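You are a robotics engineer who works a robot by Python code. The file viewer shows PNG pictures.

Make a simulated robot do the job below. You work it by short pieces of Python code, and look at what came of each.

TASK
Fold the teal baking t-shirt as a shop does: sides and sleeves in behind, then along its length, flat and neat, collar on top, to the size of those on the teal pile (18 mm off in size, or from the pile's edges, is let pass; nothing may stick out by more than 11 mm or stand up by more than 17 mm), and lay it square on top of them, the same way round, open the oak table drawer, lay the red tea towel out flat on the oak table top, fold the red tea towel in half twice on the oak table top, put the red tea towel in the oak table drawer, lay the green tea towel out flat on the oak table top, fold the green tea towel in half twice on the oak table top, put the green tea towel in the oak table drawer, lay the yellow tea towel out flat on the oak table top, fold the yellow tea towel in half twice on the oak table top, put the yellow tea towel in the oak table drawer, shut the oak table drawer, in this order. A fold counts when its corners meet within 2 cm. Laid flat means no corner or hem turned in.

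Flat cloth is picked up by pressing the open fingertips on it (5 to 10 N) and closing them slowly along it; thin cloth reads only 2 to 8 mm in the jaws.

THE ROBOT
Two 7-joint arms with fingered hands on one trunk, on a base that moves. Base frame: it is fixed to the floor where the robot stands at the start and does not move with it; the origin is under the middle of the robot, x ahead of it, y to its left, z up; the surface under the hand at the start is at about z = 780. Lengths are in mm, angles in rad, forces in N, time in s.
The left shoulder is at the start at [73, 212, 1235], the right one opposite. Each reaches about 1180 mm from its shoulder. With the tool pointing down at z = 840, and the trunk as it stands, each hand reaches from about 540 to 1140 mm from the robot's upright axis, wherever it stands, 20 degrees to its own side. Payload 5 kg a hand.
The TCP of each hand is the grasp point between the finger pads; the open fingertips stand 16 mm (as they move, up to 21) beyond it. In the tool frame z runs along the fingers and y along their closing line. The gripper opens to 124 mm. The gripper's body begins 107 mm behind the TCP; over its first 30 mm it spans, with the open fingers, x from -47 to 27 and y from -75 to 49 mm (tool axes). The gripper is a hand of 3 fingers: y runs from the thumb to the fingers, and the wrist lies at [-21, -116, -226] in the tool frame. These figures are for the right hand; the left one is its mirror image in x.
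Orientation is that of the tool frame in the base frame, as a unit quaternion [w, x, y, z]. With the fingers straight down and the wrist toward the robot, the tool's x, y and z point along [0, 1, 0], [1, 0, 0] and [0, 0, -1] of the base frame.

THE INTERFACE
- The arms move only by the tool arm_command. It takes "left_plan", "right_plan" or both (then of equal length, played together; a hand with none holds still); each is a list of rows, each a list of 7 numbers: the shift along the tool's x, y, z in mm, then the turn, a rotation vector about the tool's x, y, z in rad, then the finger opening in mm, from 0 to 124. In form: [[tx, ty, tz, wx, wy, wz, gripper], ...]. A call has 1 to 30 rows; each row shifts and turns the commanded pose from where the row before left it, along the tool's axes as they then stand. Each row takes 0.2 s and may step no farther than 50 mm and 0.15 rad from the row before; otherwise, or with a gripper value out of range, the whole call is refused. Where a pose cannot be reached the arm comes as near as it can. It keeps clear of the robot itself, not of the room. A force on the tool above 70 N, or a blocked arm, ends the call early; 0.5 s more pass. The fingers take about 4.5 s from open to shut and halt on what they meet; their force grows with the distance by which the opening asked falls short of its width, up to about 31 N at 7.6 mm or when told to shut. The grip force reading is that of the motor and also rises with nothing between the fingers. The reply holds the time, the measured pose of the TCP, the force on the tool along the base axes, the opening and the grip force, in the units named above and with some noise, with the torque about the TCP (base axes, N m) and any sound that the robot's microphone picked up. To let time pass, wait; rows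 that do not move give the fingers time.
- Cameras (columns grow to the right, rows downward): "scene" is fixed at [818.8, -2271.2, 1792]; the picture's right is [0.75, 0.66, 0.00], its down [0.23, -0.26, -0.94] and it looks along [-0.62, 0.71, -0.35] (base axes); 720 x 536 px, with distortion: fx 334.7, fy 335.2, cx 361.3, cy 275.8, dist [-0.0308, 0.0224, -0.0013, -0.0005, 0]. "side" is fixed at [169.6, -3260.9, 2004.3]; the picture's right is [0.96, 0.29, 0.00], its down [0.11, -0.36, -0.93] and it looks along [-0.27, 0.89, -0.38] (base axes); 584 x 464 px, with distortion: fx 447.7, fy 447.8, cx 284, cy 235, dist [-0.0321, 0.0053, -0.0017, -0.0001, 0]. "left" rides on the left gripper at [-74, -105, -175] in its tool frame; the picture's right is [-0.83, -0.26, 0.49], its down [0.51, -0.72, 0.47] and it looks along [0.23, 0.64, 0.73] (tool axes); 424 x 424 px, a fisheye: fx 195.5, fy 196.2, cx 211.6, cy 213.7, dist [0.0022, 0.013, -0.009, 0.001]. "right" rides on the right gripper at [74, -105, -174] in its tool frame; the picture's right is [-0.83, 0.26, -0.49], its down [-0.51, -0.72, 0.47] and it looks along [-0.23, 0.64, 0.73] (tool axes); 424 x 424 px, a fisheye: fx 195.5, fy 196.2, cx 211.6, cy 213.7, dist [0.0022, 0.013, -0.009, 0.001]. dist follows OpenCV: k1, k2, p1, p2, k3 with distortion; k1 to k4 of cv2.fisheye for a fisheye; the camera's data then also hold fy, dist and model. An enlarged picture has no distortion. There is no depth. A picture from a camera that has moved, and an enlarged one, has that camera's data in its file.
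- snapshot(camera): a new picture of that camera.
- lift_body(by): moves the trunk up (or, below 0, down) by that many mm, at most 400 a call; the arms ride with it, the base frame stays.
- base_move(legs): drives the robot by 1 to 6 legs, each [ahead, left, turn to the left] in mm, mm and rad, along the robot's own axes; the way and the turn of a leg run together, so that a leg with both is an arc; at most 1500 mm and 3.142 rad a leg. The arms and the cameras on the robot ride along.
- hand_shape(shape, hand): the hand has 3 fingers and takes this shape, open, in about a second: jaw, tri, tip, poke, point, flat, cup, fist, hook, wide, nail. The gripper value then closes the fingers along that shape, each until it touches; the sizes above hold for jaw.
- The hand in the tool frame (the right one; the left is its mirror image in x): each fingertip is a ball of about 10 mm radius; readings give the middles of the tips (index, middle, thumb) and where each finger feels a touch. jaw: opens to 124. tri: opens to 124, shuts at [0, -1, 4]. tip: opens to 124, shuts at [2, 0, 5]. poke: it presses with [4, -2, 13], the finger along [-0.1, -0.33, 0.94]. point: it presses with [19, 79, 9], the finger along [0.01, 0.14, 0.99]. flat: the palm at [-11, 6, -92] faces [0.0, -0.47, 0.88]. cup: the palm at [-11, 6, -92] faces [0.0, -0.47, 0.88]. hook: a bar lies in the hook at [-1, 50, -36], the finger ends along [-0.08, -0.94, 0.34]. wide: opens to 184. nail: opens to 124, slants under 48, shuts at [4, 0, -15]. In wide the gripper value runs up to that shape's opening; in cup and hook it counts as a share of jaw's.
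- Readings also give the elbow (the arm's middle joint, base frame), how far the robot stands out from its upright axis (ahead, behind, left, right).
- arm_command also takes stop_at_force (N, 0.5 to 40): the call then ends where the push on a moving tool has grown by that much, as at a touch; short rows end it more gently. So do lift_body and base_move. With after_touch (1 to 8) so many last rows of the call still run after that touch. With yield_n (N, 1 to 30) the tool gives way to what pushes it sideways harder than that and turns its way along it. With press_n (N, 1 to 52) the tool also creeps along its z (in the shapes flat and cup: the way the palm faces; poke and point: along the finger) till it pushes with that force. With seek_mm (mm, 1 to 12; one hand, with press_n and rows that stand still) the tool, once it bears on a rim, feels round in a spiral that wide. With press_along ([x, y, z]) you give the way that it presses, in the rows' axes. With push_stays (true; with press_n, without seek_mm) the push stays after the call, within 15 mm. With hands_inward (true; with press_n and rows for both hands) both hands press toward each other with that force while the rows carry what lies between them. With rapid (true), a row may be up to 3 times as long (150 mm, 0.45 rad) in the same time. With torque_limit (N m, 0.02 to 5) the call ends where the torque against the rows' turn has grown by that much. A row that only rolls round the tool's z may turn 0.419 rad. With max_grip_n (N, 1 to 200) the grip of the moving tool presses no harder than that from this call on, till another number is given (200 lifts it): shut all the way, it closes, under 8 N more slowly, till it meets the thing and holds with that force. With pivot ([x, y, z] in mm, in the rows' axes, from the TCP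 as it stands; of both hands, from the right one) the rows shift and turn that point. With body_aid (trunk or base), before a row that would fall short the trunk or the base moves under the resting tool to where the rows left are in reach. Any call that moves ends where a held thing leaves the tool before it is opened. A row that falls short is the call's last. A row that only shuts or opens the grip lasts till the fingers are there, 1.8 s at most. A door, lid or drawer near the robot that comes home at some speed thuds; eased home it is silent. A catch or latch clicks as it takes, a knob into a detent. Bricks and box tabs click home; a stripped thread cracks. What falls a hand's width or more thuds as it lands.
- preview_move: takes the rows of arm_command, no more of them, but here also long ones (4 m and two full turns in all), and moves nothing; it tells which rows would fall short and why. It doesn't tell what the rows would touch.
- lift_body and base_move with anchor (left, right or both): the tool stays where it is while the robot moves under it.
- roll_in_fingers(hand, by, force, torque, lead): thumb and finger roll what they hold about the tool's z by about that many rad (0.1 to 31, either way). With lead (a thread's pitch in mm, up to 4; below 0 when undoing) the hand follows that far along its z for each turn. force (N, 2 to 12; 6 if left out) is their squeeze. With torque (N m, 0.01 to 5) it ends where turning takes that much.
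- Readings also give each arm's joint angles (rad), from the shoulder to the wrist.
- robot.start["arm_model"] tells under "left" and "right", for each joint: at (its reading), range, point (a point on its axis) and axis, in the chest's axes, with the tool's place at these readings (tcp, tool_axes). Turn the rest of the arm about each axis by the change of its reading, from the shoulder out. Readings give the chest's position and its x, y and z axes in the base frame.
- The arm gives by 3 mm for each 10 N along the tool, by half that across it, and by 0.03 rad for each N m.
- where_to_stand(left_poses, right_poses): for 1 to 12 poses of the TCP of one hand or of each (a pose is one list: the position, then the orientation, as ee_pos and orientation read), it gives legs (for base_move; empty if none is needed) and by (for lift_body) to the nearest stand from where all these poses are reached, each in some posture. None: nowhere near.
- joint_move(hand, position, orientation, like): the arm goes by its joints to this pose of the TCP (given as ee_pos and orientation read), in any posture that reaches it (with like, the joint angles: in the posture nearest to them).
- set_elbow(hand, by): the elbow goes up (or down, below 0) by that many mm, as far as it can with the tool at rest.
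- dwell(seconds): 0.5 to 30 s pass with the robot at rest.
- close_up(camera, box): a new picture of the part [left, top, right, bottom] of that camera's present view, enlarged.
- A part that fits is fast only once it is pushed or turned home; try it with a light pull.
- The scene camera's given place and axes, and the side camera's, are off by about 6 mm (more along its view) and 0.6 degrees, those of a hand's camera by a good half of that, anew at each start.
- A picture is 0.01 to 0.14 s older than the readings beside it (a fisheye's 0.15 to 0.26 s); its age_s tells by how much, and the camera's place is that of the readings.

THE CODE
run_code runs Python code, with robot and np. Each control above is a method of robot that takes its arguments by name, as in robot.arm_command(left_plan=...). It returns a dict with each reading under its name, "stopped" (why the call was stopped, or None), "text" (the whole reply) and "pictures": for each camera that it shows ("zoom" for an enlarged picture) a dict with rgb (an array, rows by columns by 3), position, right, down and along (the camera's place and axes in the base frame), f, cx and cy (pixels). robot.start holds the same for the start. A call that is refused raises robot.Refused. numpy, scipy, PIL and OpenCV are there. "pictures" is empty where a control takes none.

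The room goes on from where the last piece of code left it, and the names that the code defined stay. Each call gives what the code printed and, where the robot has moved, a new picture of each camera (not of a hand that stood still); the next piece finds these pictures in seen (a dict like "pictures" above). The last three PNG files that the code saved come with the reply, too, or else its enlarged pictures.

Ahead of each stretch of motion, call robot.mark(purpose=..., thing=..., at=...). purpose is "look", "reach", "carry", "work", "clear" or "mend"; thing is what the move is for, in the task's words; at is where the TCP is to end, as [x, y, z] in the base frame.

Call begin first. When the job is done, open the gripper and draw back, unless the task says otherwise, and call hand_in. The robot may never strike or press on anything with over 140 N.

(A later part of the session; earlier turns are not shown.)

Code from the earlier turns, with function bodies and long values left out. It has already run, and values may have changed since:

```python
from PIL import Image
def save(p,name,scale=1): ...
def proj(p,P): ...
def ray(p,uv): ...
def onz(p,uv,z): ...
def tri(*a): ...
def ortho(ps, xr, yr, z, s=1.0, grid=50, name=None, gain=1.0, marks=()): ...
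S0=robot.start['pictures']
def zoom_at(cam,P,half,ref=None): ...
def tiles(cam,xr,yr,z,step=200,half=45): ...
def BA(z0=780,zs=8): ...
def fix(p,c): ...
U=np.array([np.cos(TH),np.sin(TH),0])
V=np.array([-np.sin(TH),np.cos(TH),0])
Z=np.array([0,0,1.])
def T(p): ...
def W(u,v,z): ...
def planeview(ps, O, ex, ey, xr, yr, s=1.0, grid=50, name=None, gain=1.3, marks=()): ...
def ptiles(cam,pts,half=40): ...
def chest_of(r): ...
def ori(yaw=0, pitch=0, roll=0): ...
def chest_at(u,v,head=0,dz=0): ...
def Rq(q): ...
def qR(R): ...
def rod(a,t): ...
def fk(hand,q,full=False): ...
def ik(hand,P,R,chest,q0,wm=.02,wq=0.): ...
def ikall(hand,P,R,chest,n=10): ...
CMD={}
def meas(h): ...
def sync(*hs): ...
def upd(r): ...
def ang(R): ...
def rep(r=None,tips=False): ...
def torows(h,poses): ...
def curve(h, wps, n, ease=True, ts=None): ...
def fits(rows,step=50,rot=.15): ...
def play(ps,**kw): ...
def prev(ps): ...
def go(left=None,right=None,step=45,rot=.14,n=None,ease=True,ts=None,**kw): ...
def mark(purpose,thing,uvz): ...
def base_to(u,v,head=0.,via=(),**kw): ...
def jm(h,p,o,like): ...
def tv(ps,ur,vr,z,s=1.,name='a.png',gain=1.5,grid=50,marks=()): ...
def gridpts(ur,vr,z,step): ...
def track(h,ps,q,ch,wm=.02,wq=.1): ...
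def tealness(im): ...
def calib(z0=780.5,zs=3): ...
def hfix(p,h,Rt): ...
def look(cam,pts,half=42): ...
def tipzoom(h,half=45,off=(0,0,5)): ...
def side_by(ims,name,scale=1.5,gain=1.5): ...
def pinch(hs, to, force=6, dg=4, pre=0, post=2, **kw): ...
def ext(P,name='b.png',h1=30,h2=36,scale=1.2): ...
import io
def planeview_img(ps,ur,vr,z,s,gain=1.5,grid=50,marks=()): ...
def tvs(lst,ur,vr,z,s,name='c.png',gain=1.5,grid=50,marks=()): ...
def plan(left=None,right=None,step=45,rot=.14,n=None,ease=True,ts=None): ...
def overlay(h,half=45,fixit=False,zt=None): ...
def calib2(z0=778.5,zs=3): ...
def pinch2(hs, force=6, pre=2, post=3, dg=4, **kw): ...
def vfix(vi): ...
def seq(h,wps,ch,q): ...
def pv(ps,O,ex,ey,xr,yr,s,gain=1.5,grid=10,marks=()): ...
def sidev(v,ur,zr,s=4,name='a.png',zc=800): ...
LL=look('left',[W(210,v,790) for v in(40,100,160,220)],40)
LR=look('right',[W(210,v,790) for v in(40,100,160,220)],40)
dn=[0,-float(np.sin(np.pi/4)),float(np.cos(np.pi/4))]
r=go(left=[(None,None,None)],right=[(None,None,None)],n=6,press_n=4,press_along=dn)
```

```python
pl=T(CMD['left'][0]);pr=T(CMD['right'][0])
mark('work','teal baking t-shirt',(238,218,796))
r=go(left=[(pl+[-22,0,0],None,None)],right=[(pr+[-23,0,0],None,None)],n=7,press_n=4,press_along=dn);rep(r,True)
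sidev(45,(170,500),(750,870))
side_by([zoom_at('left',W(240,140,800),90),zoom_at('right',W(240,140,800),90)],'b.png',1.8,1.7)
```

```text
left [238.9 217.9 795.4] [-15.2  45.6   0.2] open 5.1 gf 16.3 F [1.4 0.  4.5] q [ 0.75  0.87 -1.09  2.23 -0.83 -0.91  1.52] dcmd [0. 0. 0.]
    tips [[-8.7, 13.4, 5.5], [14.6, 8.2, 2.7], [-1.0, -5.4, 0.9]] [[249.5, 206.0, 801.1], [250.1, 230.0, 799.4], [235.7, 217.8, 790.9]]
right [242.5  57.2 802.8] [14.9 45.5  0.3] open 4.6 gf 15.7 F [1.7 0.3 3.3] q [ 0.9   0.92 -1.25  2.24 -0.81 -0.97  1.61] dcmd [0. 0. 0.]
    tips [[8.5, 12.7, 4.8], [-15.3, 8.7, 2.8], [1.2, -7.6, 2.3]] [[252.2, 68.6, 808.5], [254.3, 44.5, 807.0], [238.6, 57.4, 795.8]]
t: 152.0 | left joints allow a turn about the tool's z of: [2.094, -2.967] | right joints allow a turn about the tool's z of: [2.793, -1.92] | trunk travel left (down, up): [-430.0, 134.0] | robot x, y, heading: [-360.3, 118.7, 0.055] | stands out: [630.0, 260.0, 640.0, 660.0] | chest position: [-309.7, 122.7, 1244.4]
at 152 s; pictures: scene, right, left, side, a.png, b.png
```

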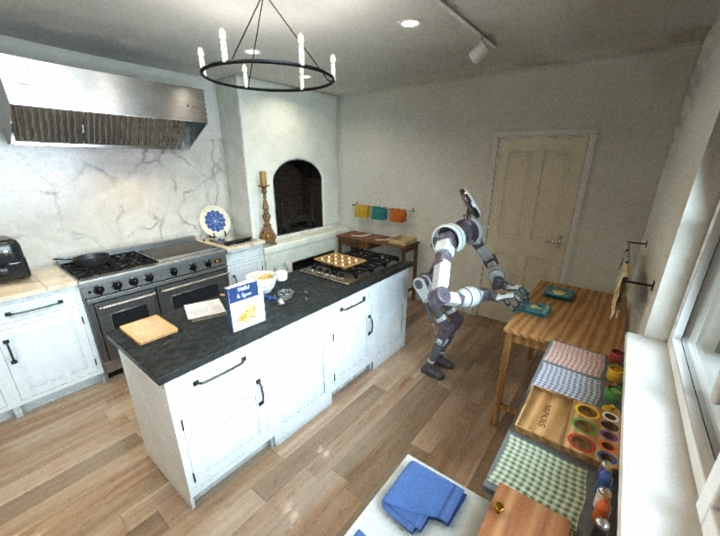

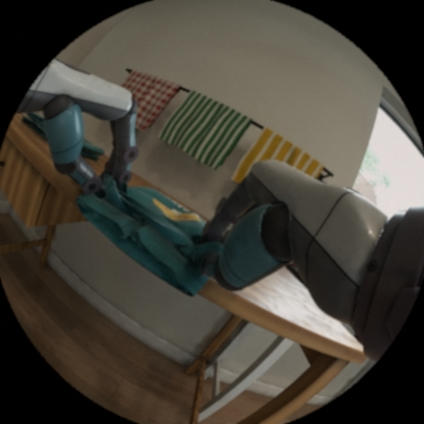

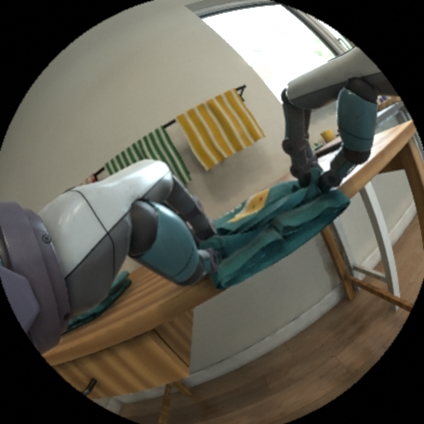

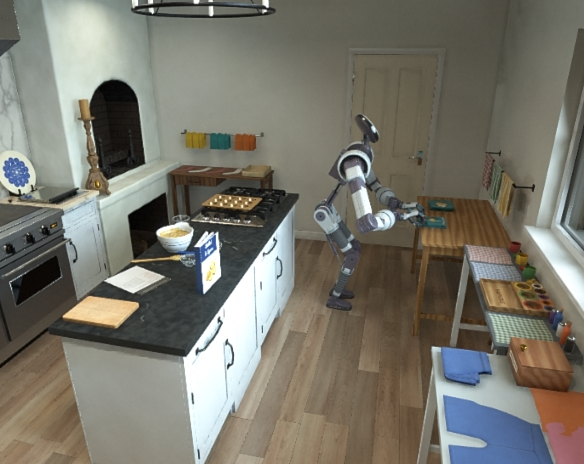

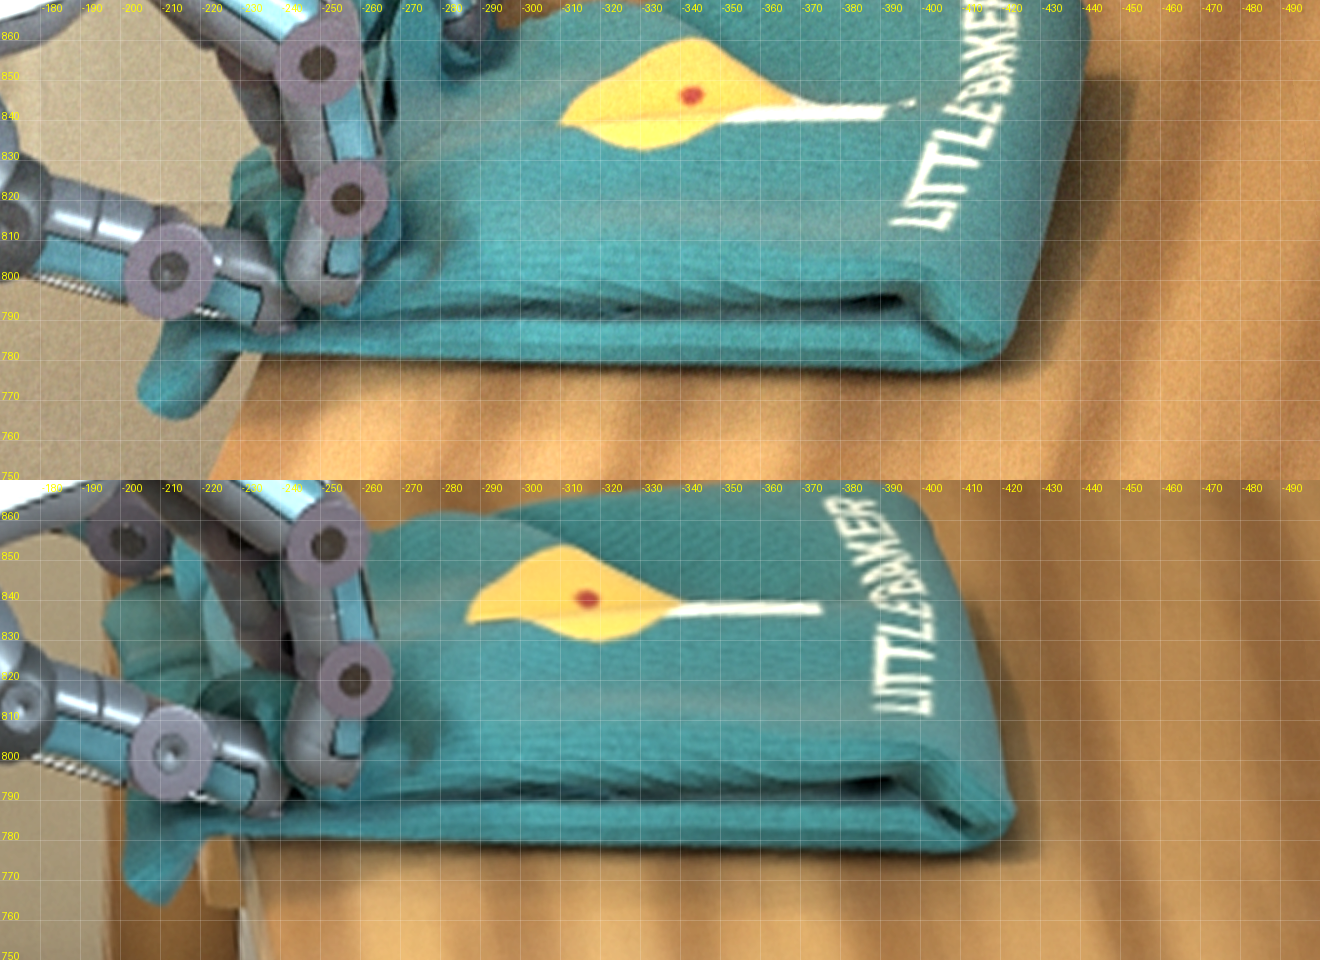

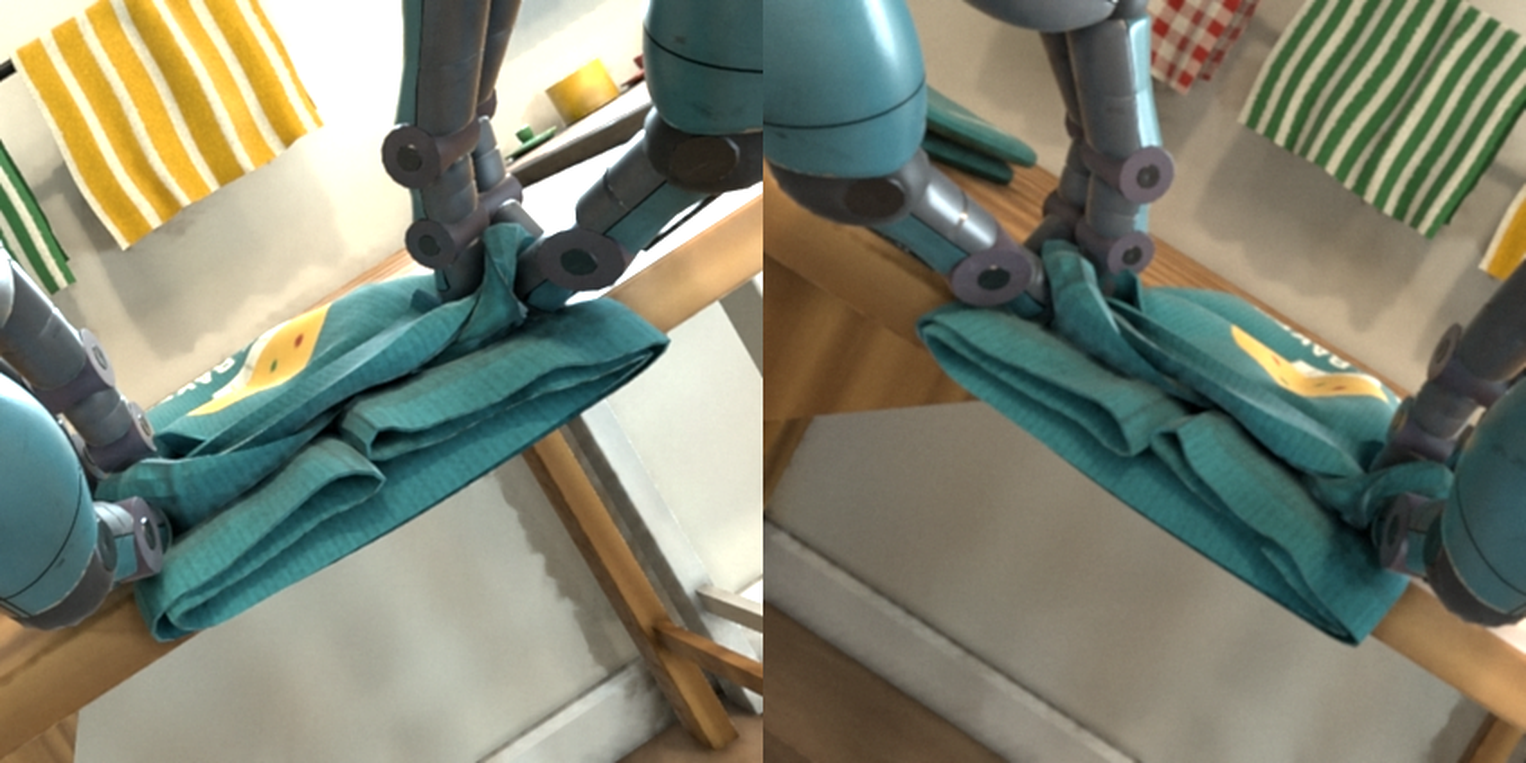

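```python
mark('work','teal baking t-shirt',(228,224,811))
r=go(left=[((238,219,803),None,0),((237,226,804),None,0),((234,225,807),(-15,35,0),24),((228,222,812),(-15,13,0),60),(None,None,60)],
     right=[((241,56,810),None,0),((240,52,811),None,0),((237,53,814),(15,35,0),24),((231,55,819),(15,13,0),60),(None,None,60)],n=17,ts=[0,2,5,9,16,17],ease=False);rep(r,True)
sidev(45,(170,500),(750,870))
side_by([zoom_at('left',W(250,140,800),80),zoom_at('right',W(250,140,800),80)],'b.png',1.8,1.7)
```

```text
left [227.4 221.7 811. ] [-14.8  12.8  -0.2] open 57.3 gf 0.1 F [-0.3  0.   0.1] q [ 1.07  0.87 -1.11  2.32  0.16 -1.24  1.09] dcmd [-0.6 -0.3 -1. ]
    tips [[-7.6, 39.6, 5.4], [15.1, 38.6, 5.0], [0.9, -41.6, 3.3]] [[263.9, 204.2, 814.5], [268.7, 226.4, 814.6], [189.0, 232.7, 798.6]]
right [231.4  54.8 817.4] [14.9 12.8 -0.3] open 55.8 gf 0.1 F [ 0.2 -0.3  0.1] q [ 1.21  0.9  -1.25  2.33  0.18 -1.23  1.17] dcmd [ 0.4 -0.2 -1.6]
    tips [[8.6, 38.7, 4.9], [-16.0, 40.4, 4.9], [0.1, -40.1, 4.1]] [[266.7, 73.1, 821.2], [274.6, 49.7, 821.6], [194.5, 45.0, 804.5]]
t: 156.0 | left joints allow a turn about the tool's z of: [4.887, -1.571] | right joints allow a turn about the tool's z of: [0.873, -4.887] | trunk travel left (down, up): [-430.0, 134.0] | robot x, y, heading: [-360.4, 118.7, 0.055] | stands out: [670.0, 260.0, 640.0, 650.0] | chest position: [-309.9, 122.4, 1245.5]
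at 156 s; pictures: scene, right, left, side, a.png, b.png
```

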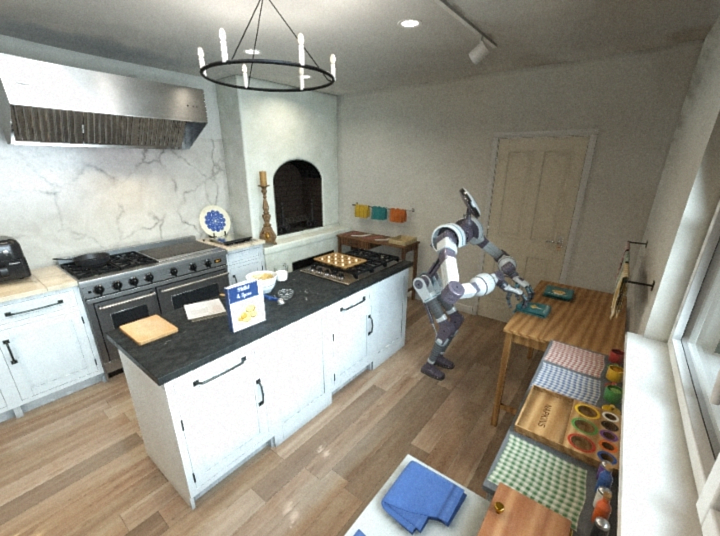

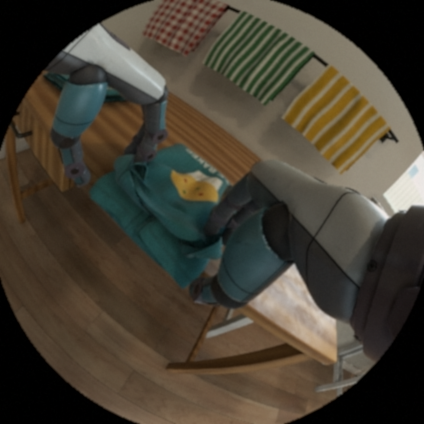

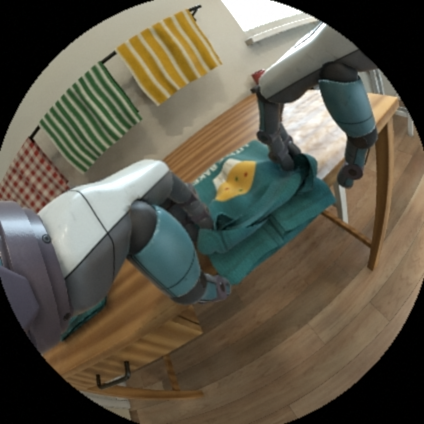

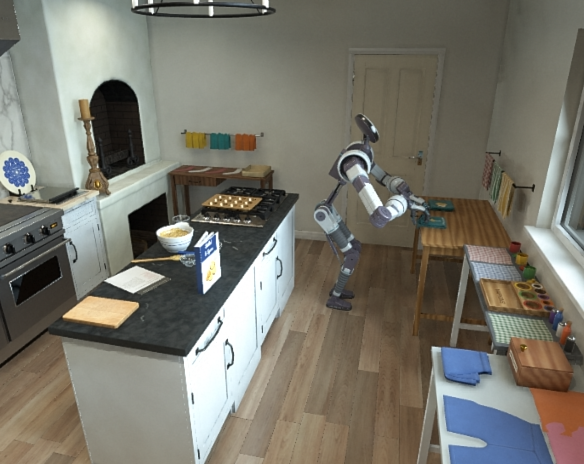

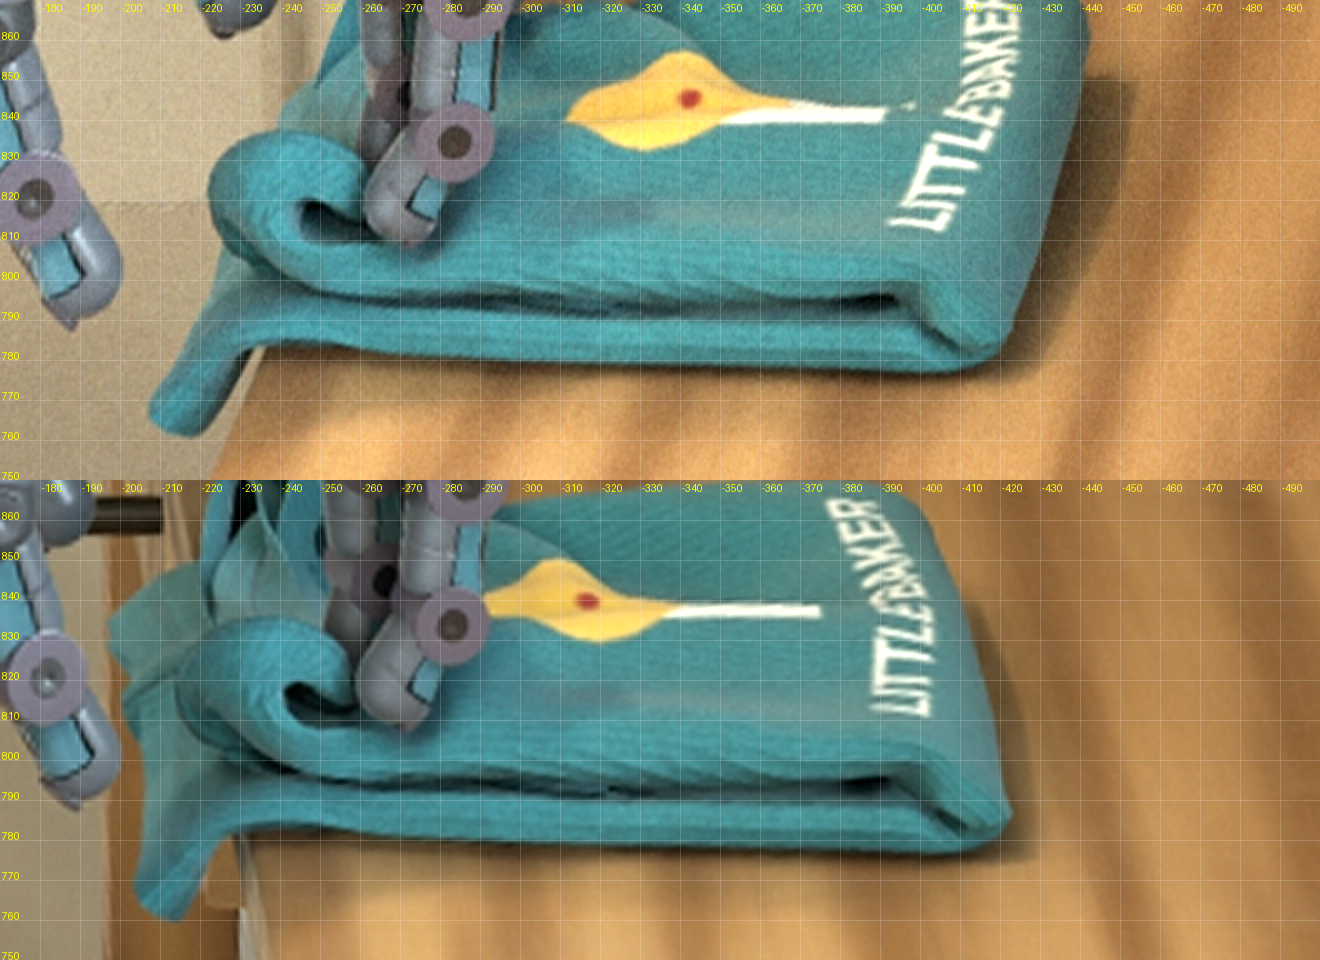

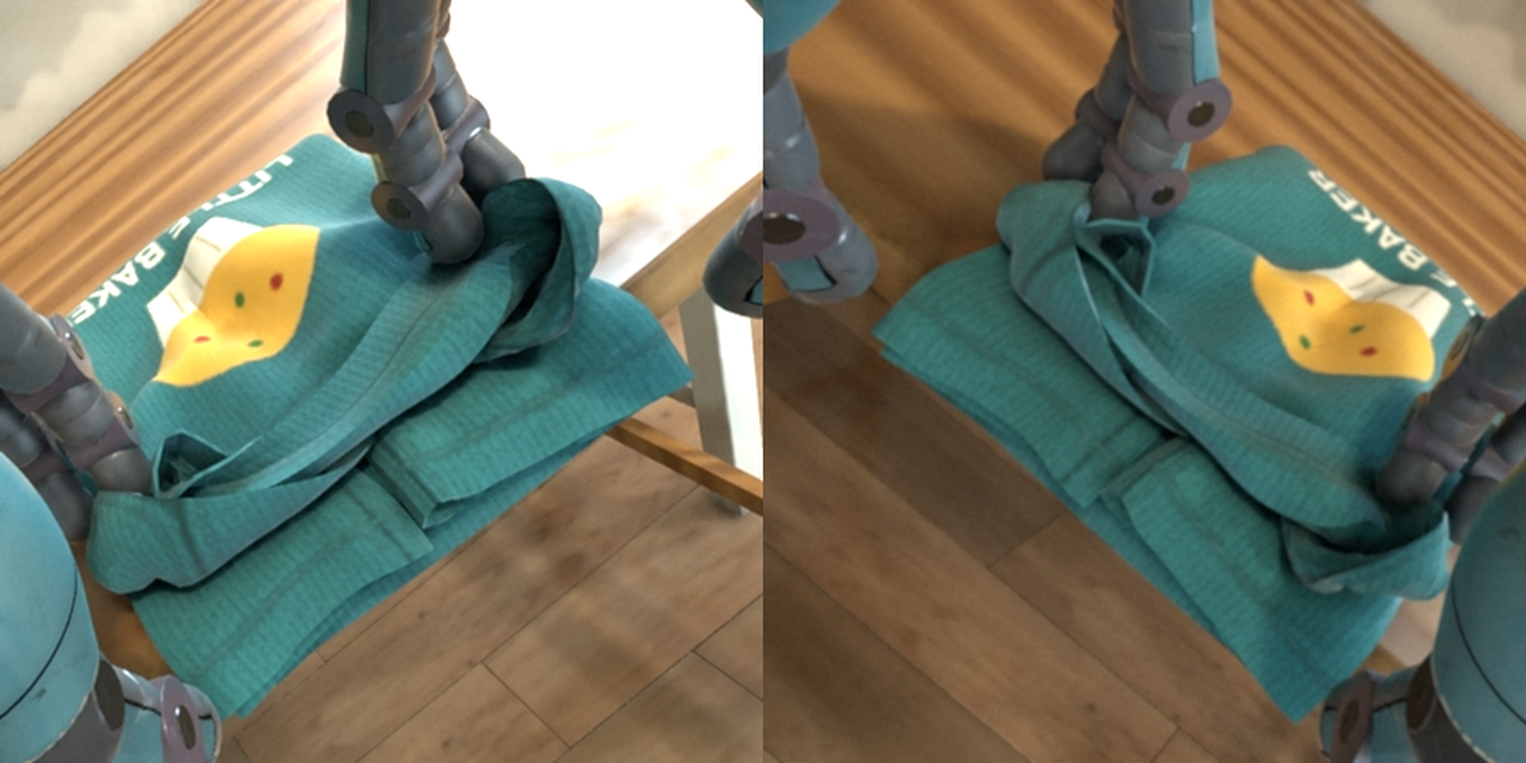

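```python
def byF(F,o,g,who='f'):
    # TCP that puts the two fingers' middle (who='f') or the thumb (who='t') at F
    y=(g+20)/2;off=np.array([0,y,5.]) if who=='f' else np.array([0,-y,3.])
    return (tuple(T(W(*F)-ori(*o)@off)),o,g)
sync()
mark('work','teal baking t-shirt',(165,217,790))
def sw(u0,v,z0,s):
    return [byF((u0+280,v,z0+50),(s*15,5,0),72),byF((u0+300,v,z0+42),(s*15,3,0),80),byF((u0+292,v,z0+32),(s*15,3,0),80),byF((u0+262,v,z0+29),(s*15,6,0),80),byF((u0+232,v,z0+26),(s*15,14,0),80),byF((u0+205,v,z0+18),(s*15,25,0),80)]
ps=plan(left=sw(-2,206,772,-1),right=sw(1,67,780,1),n=22,ts=[0,3,6,8,12,16,20]);prev(ps)
r=play(ps);rep(r,True)
sidev(45,(150,480),(740,860))
side_by([zoom_at('left',W(230,140,800),80),zoom_at('right',W(230,140,800),80)],'b.png',1.8,1.7)
```

```text
22 rows: every row is in reach
left fingertips at the last pose, as now bent (base frame): [[180.0, 212.0, 785.0], [185.0, 235.0, 785.0], [110.0, 235.0, 752.0]]
right fingertips at the last pose, as now bent (base frame): [[189.0, 85.0, 793.0], [198.0, 61.0, 794.0], [124.0, 53.0, 761.0]]
left [157.5 218.8 773.1] [-15.2  24.9   0. ] open 79.4 gf 0.1 F [ 0.1 -0.1  0.3] q [ 0.84  0.93 -1.2   2.4  -0.37 -1.14  1.28] dcmd [ 0.3  0.5 -0.3]
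    tips [[-8.9, 49.0, 4.8], [15.9, 49.6, 4.5], [0.0, -50.4, 4.1]] [[200.0, 198.0, 789.3], [206.9, 221.9, 789.9], [115.0, 230.3, 748.2]]
right [160.2  54.8 782. ] [15.2 24.7  0. ] open 81.3 gf 0.0 F [ 0.3 -0.1  0.1] q [ 0.98  0.97 -1.34  2.41 -0.35 -1.16  1.36] dcmd [-0.   0.1  0.6]
    tips [[8.6, 50.0, 4.4], [-16.1, 50.0, 4.6], [-0.1, -51.2, 4.4]] [[203.5, 75.5, 798.9], [210.1, 51.7, 798.8], [117.1, 43.0, 756.6]]
t: 160.6 | left joints allow a turn about the tool's z of: [5.236, -1.92] | right joints allow a turn about the tool's z of: [1.92, -1.745] | trunk travel left (down, up): [-430.0, 134.0] | robot x, y, heading: [-360.3, 118.7, 0.055] | stands out: [590.0, 260.0, 660.0, 670.0] | chest position: [-309.7, 122.5, 1244.3]
at 162 s; pictures: scene, right, left, side, a.png, b.png
```

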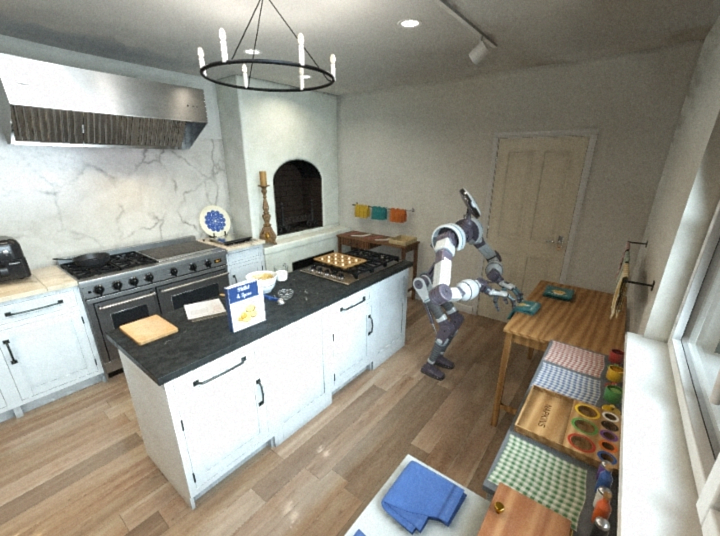

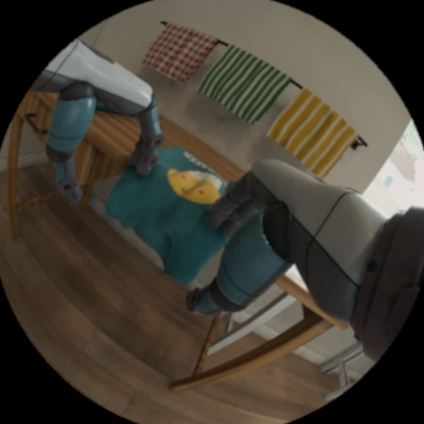

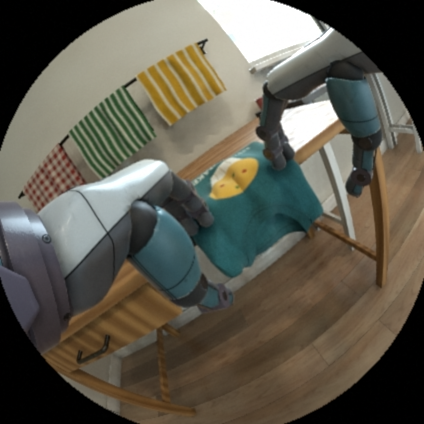

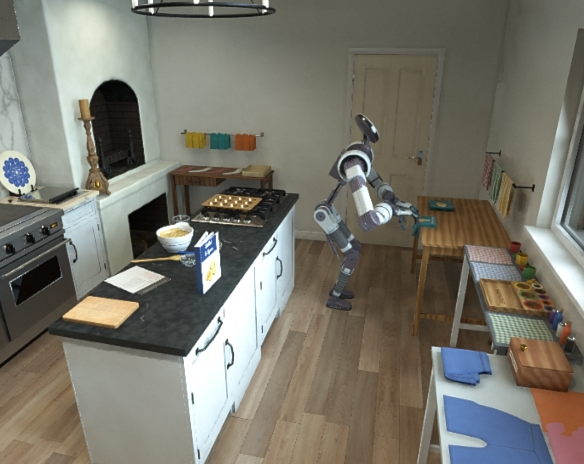

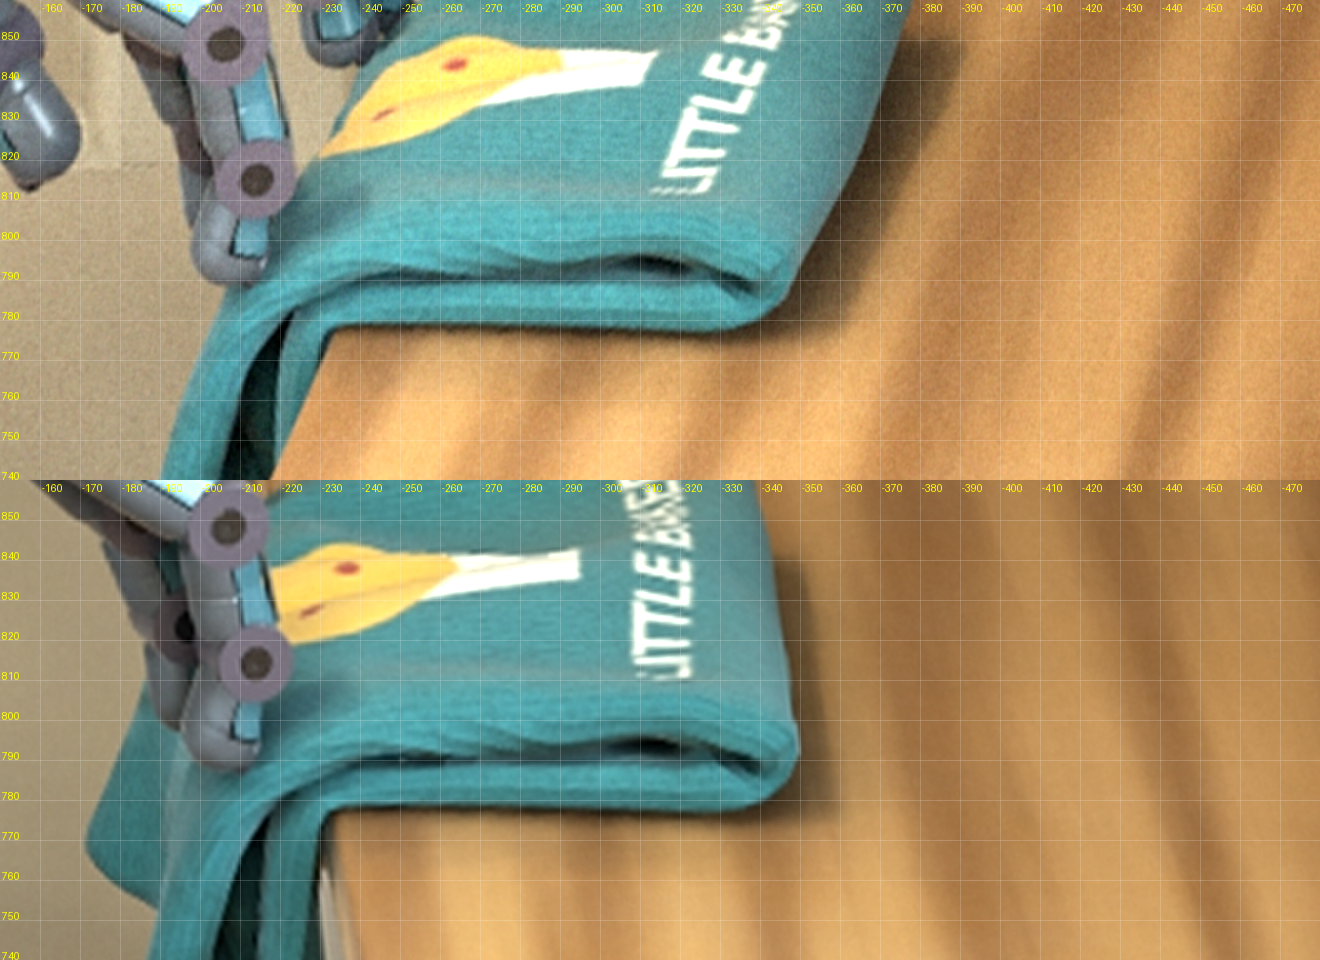

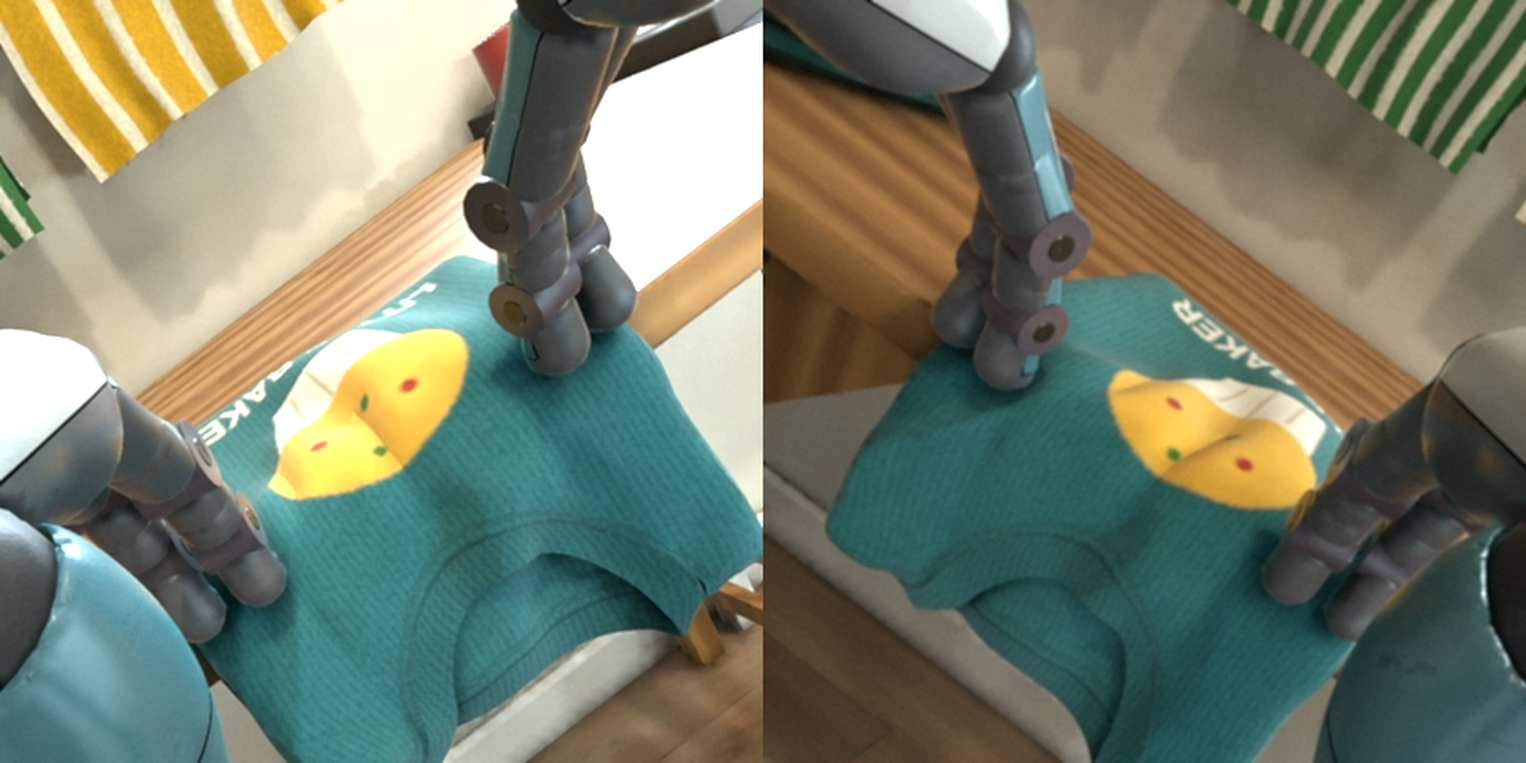

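```python
mark('mend','teal baking t-shirt',(172,218,768))
pl=T(CMD['left'][0]);pr=T(CMD['right'][0])
r=go(left=[(pl+[10,0,-4],None,None)],right=[(pr+[12,0,-5],None,None)],n=3)
r=go(left=[(None,None,None)],right=[(None,None,None)],n=7,press_n=4,press_along=[0,.4,.915]);rep(r,True)
sidev(45,(130,400),(640,840),s=3,zc=740)
side_by([zoom_at('left',W(210,140,750),90),zoom_at('right',W(210,140,750),90)],'b.png',1.8,1.7)
```

```text
left [167.  218.4 769.1] [-15.1  25.1   0.1] open 80.0 gf 0.1 F [-4.   0.   1.7] q [ 0.84  0.92 -1.19  2.38 -0.36 -1.12  1.28] dcmd [0. 0. 0.]
    tips [[-9.2, 50.6, 5.1], [14.9, 49.1, 5.2], [0.0, -50.4, 4.1]] [[210.9, 197.0, 785.9], [215.9, 220.7, 785.3], [124.6, 229.9, 744.0]]
right [173.6  55.4 774.6] [15.2 24.8  0.1] open 80.8 gf 0.0 F [-2.1 -0.6  0.9] q [ 0.99  0.96 -1.32  2.38 -0.34 -1.13  1.36] dcmd [0. 0. 0.]
    tips [[9.6, 49.2, 5.3], [-16.0, 49.0, 4.5], [-0.1, -51.2, 4.4]] [[216.3, 77.0, 790.5], [222.6, 52.2, 791.1], [130.6, 43.6, 749.1]]
t: 165.1 | left_mean force: [-3.54, -0.43, 1.63] | right_mean force: [-1.18, -0.47, 0.6] | left joints allow a turn about the tool's z of: [1.745, -1.92] | right joints allow a turn about the tool's z of: [1.92, -1.745] | trunk travel left (down, up): [-430.0, 134.0] | robot x, y, heading: [-360.4, 118.7, 0.055] | stands out: [600.0, 260.0, 660.0, 660.0] | chest position: [-310.2, 122.7, 1244.3]
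at 165 s; pictures: scene, right, left, side, a.png, b.png
```

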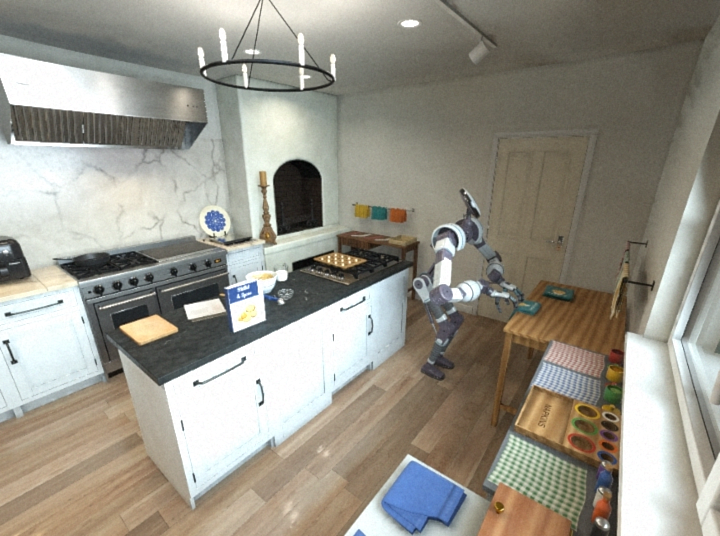

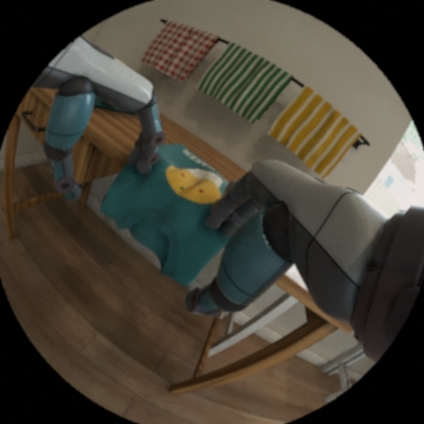

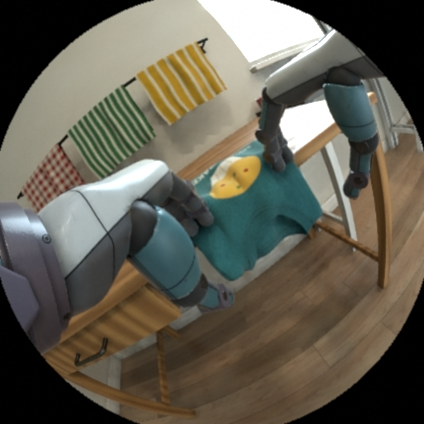

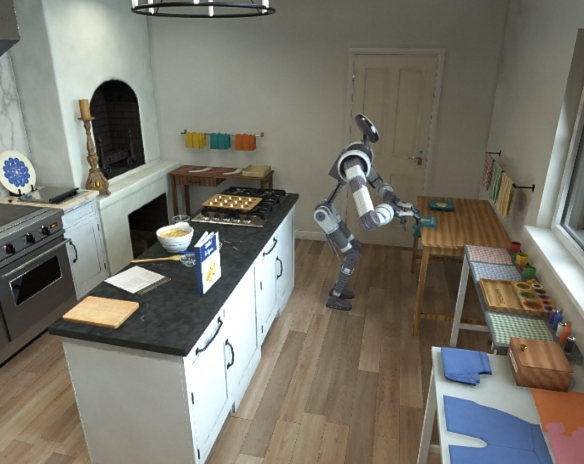

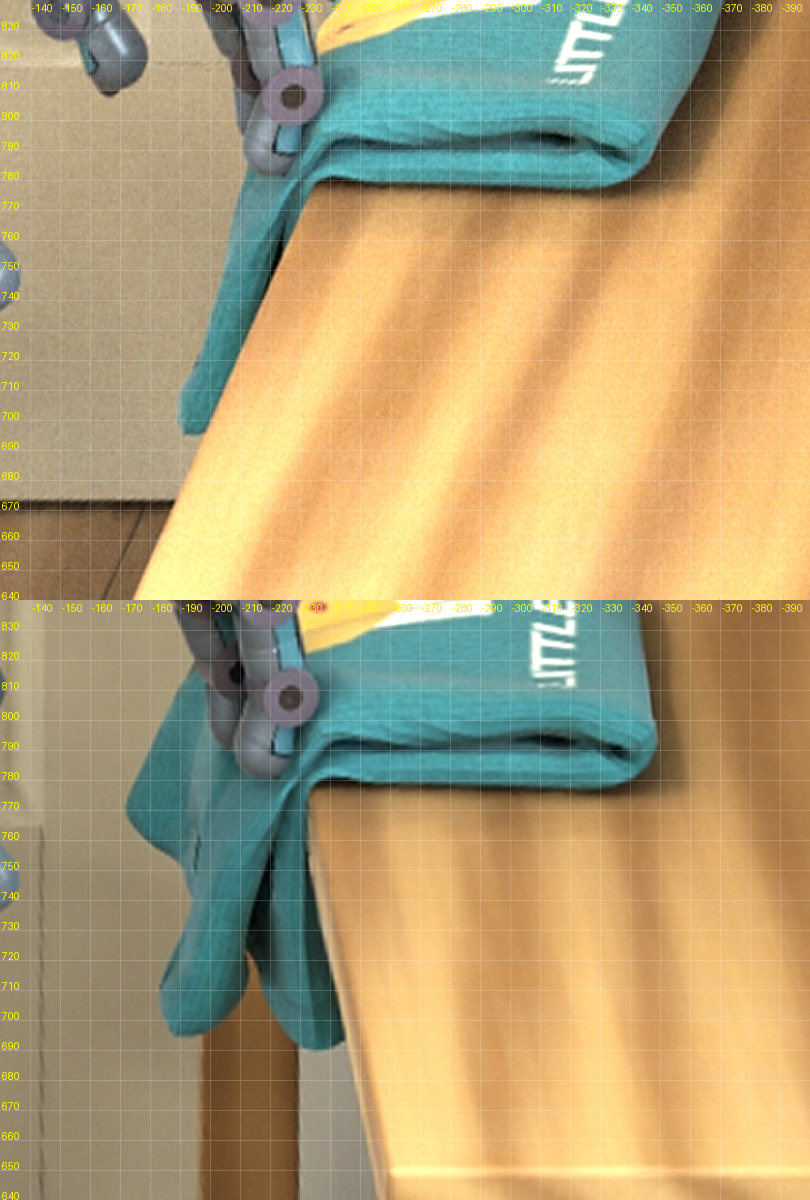

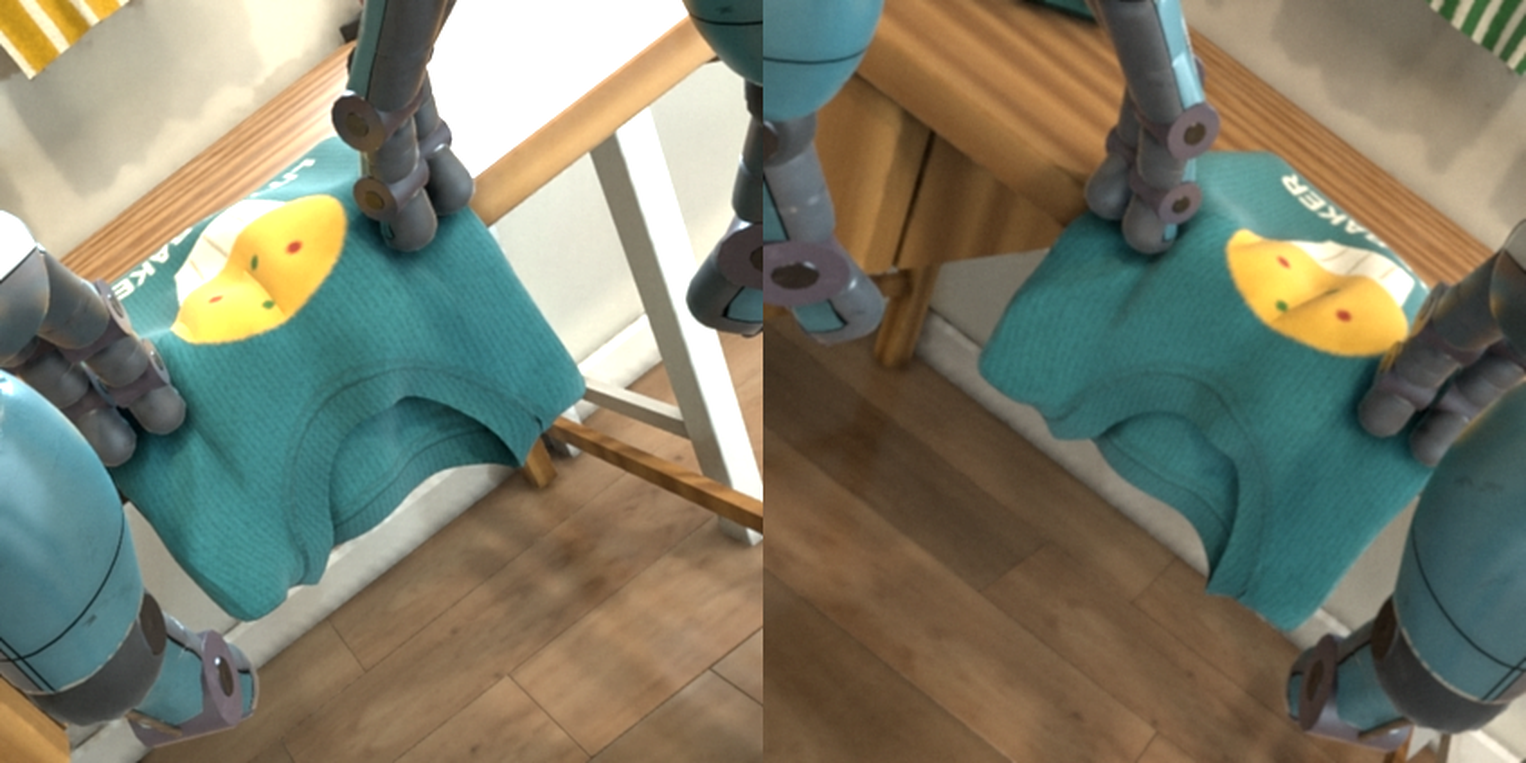

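```python
pl=T(CMD['left'][0]);pr=T(CMD['right'][0])
mark('mend','teal baking t-shirt',(232,218,776))
def arc(p): return [(p+d,None,None) for d in([4,0,3.2],[8.5,0,5],[14,0,5.6],[20,0,5.6])]
r=go(left=arc(pl),right=arc(pr),n=7,ease=False,press_n=4);rep(r,True)
pl=T(CMD['left'][0]);pr=T(CMD['right'][0])
dn=[0,-float(np.sin(np.radians(25))),float(np.cos(np.radians(25)))]
if not r['stopped']:
    r=go(left=[(pl+[44,0,0],None,None)],right=[(pr+[44,0,0],None,None)],n=9,press_n=4,press_along=dn);rep(r,True)
sidev(45,(150,480),(730,850))
side_by([zoom_at('left',W(230,140,790),80),zoom_at('right',W(230,140,790),80)],'b.png',1.8,1.7)
```

```text
left [187.9 219.  776.3] [-15.2  25.3  -0. ] open 82.2 gf 0.0 F [-0.  -0.5  2.9] q [ 0.87  0.91 -1.17  2.35 -0.31 -1.1   1.26] dcmd [0. 0. 0.]
    tips [[-9.4, 49.2, 4.3], [15.1, 51.4, 5.4], [0.0, -50.4, 4.1]] [[230.2, 197.8, 793.4], [239.0, 220.8, 793.4], [145.6, 230.4, 751.0]]
right [193.3  55.2 782.6] [15.3 25.2  0. ] open 84.5 gf 0.0 F [-0.5  0.2  3.2] q [ 1.01  0.95 -1.3   2.36 -0.3  -1.12  1.35] dcmd [0. 0. 0.]
    tips [[8.7, 54.8, 4.1], [-15.8, 54.4, 4.8], [-0.1, -51.2, 4.4]] [[240.5, 77.2, 802.2], [246.9, 53.5, 801.4], [150.4, 43.3, 756.8]]
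t: 167.1 | left joints allow a turn about the tool's z of: [1.745, -1.92] | right joints allow a turn about the tool's z of: [1.92, -1.571] | trunk travel left (down, up): [-430.0, 134.0] | robot x, y, heading: [-360.3, 118.7, 0.055] | stands out: [620.0, 260.0, 660.0, 660.0] | chest position: [-310.0, 122.8, 1244.3]
left [232.1 218.8 774.8] [-15.1  25.3   0.1] open 81.1 gf 0.1 F [-1.3 -0.2  4. ] q [ 0.92  0.88 -1.14  2.28 -0.24 -1.06  1.23] dcmd [0. 0. 0.]
    tips [[-9.4, 49.2, 4.3], [15.1, 49.8, 4.6], [0.0, -50.4, 4.1]] [[274.4, 197.7, 791.9], [281.4, 221.1, 791.9], [189.8, 230.2, 749.6]]
right [237.5  55.6 785.4] [15.3 25.3 -0. ] open 81.9 gf 0.1 F [-1.  -0.6  3.8] q [ 1.06  0.92 -1.26  2.28 -0.22 -1.07  1.31] dcmd [0. 0. 0.]
    tips [[9.3, 49.9, 4.6], [-16.8, 49.5, 5.4], [-0.1, -51.2, 4.4]] [[280.4, 77.0, 802.6], [287.3, 51.8, 801.7], [194.7, 43.8, 759.5]]
t: 169.3 | left joints allow a turn about the tool's z of: [1.571, -1.92] | right joints allow a turn about the tool's z of: [1.92, -1.571] | trunk travel left (down, up): [-430.0, 134.0] | robot x, y, heading: [-360.3, 118.7, 0.055] | stands out: [670.0, 260.0, 650.0, 660.0] | chest position: [-310.1, 122.7, 1244.3]
at 170 s; pictures: scene, right, left, side, a.png, b.png
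```

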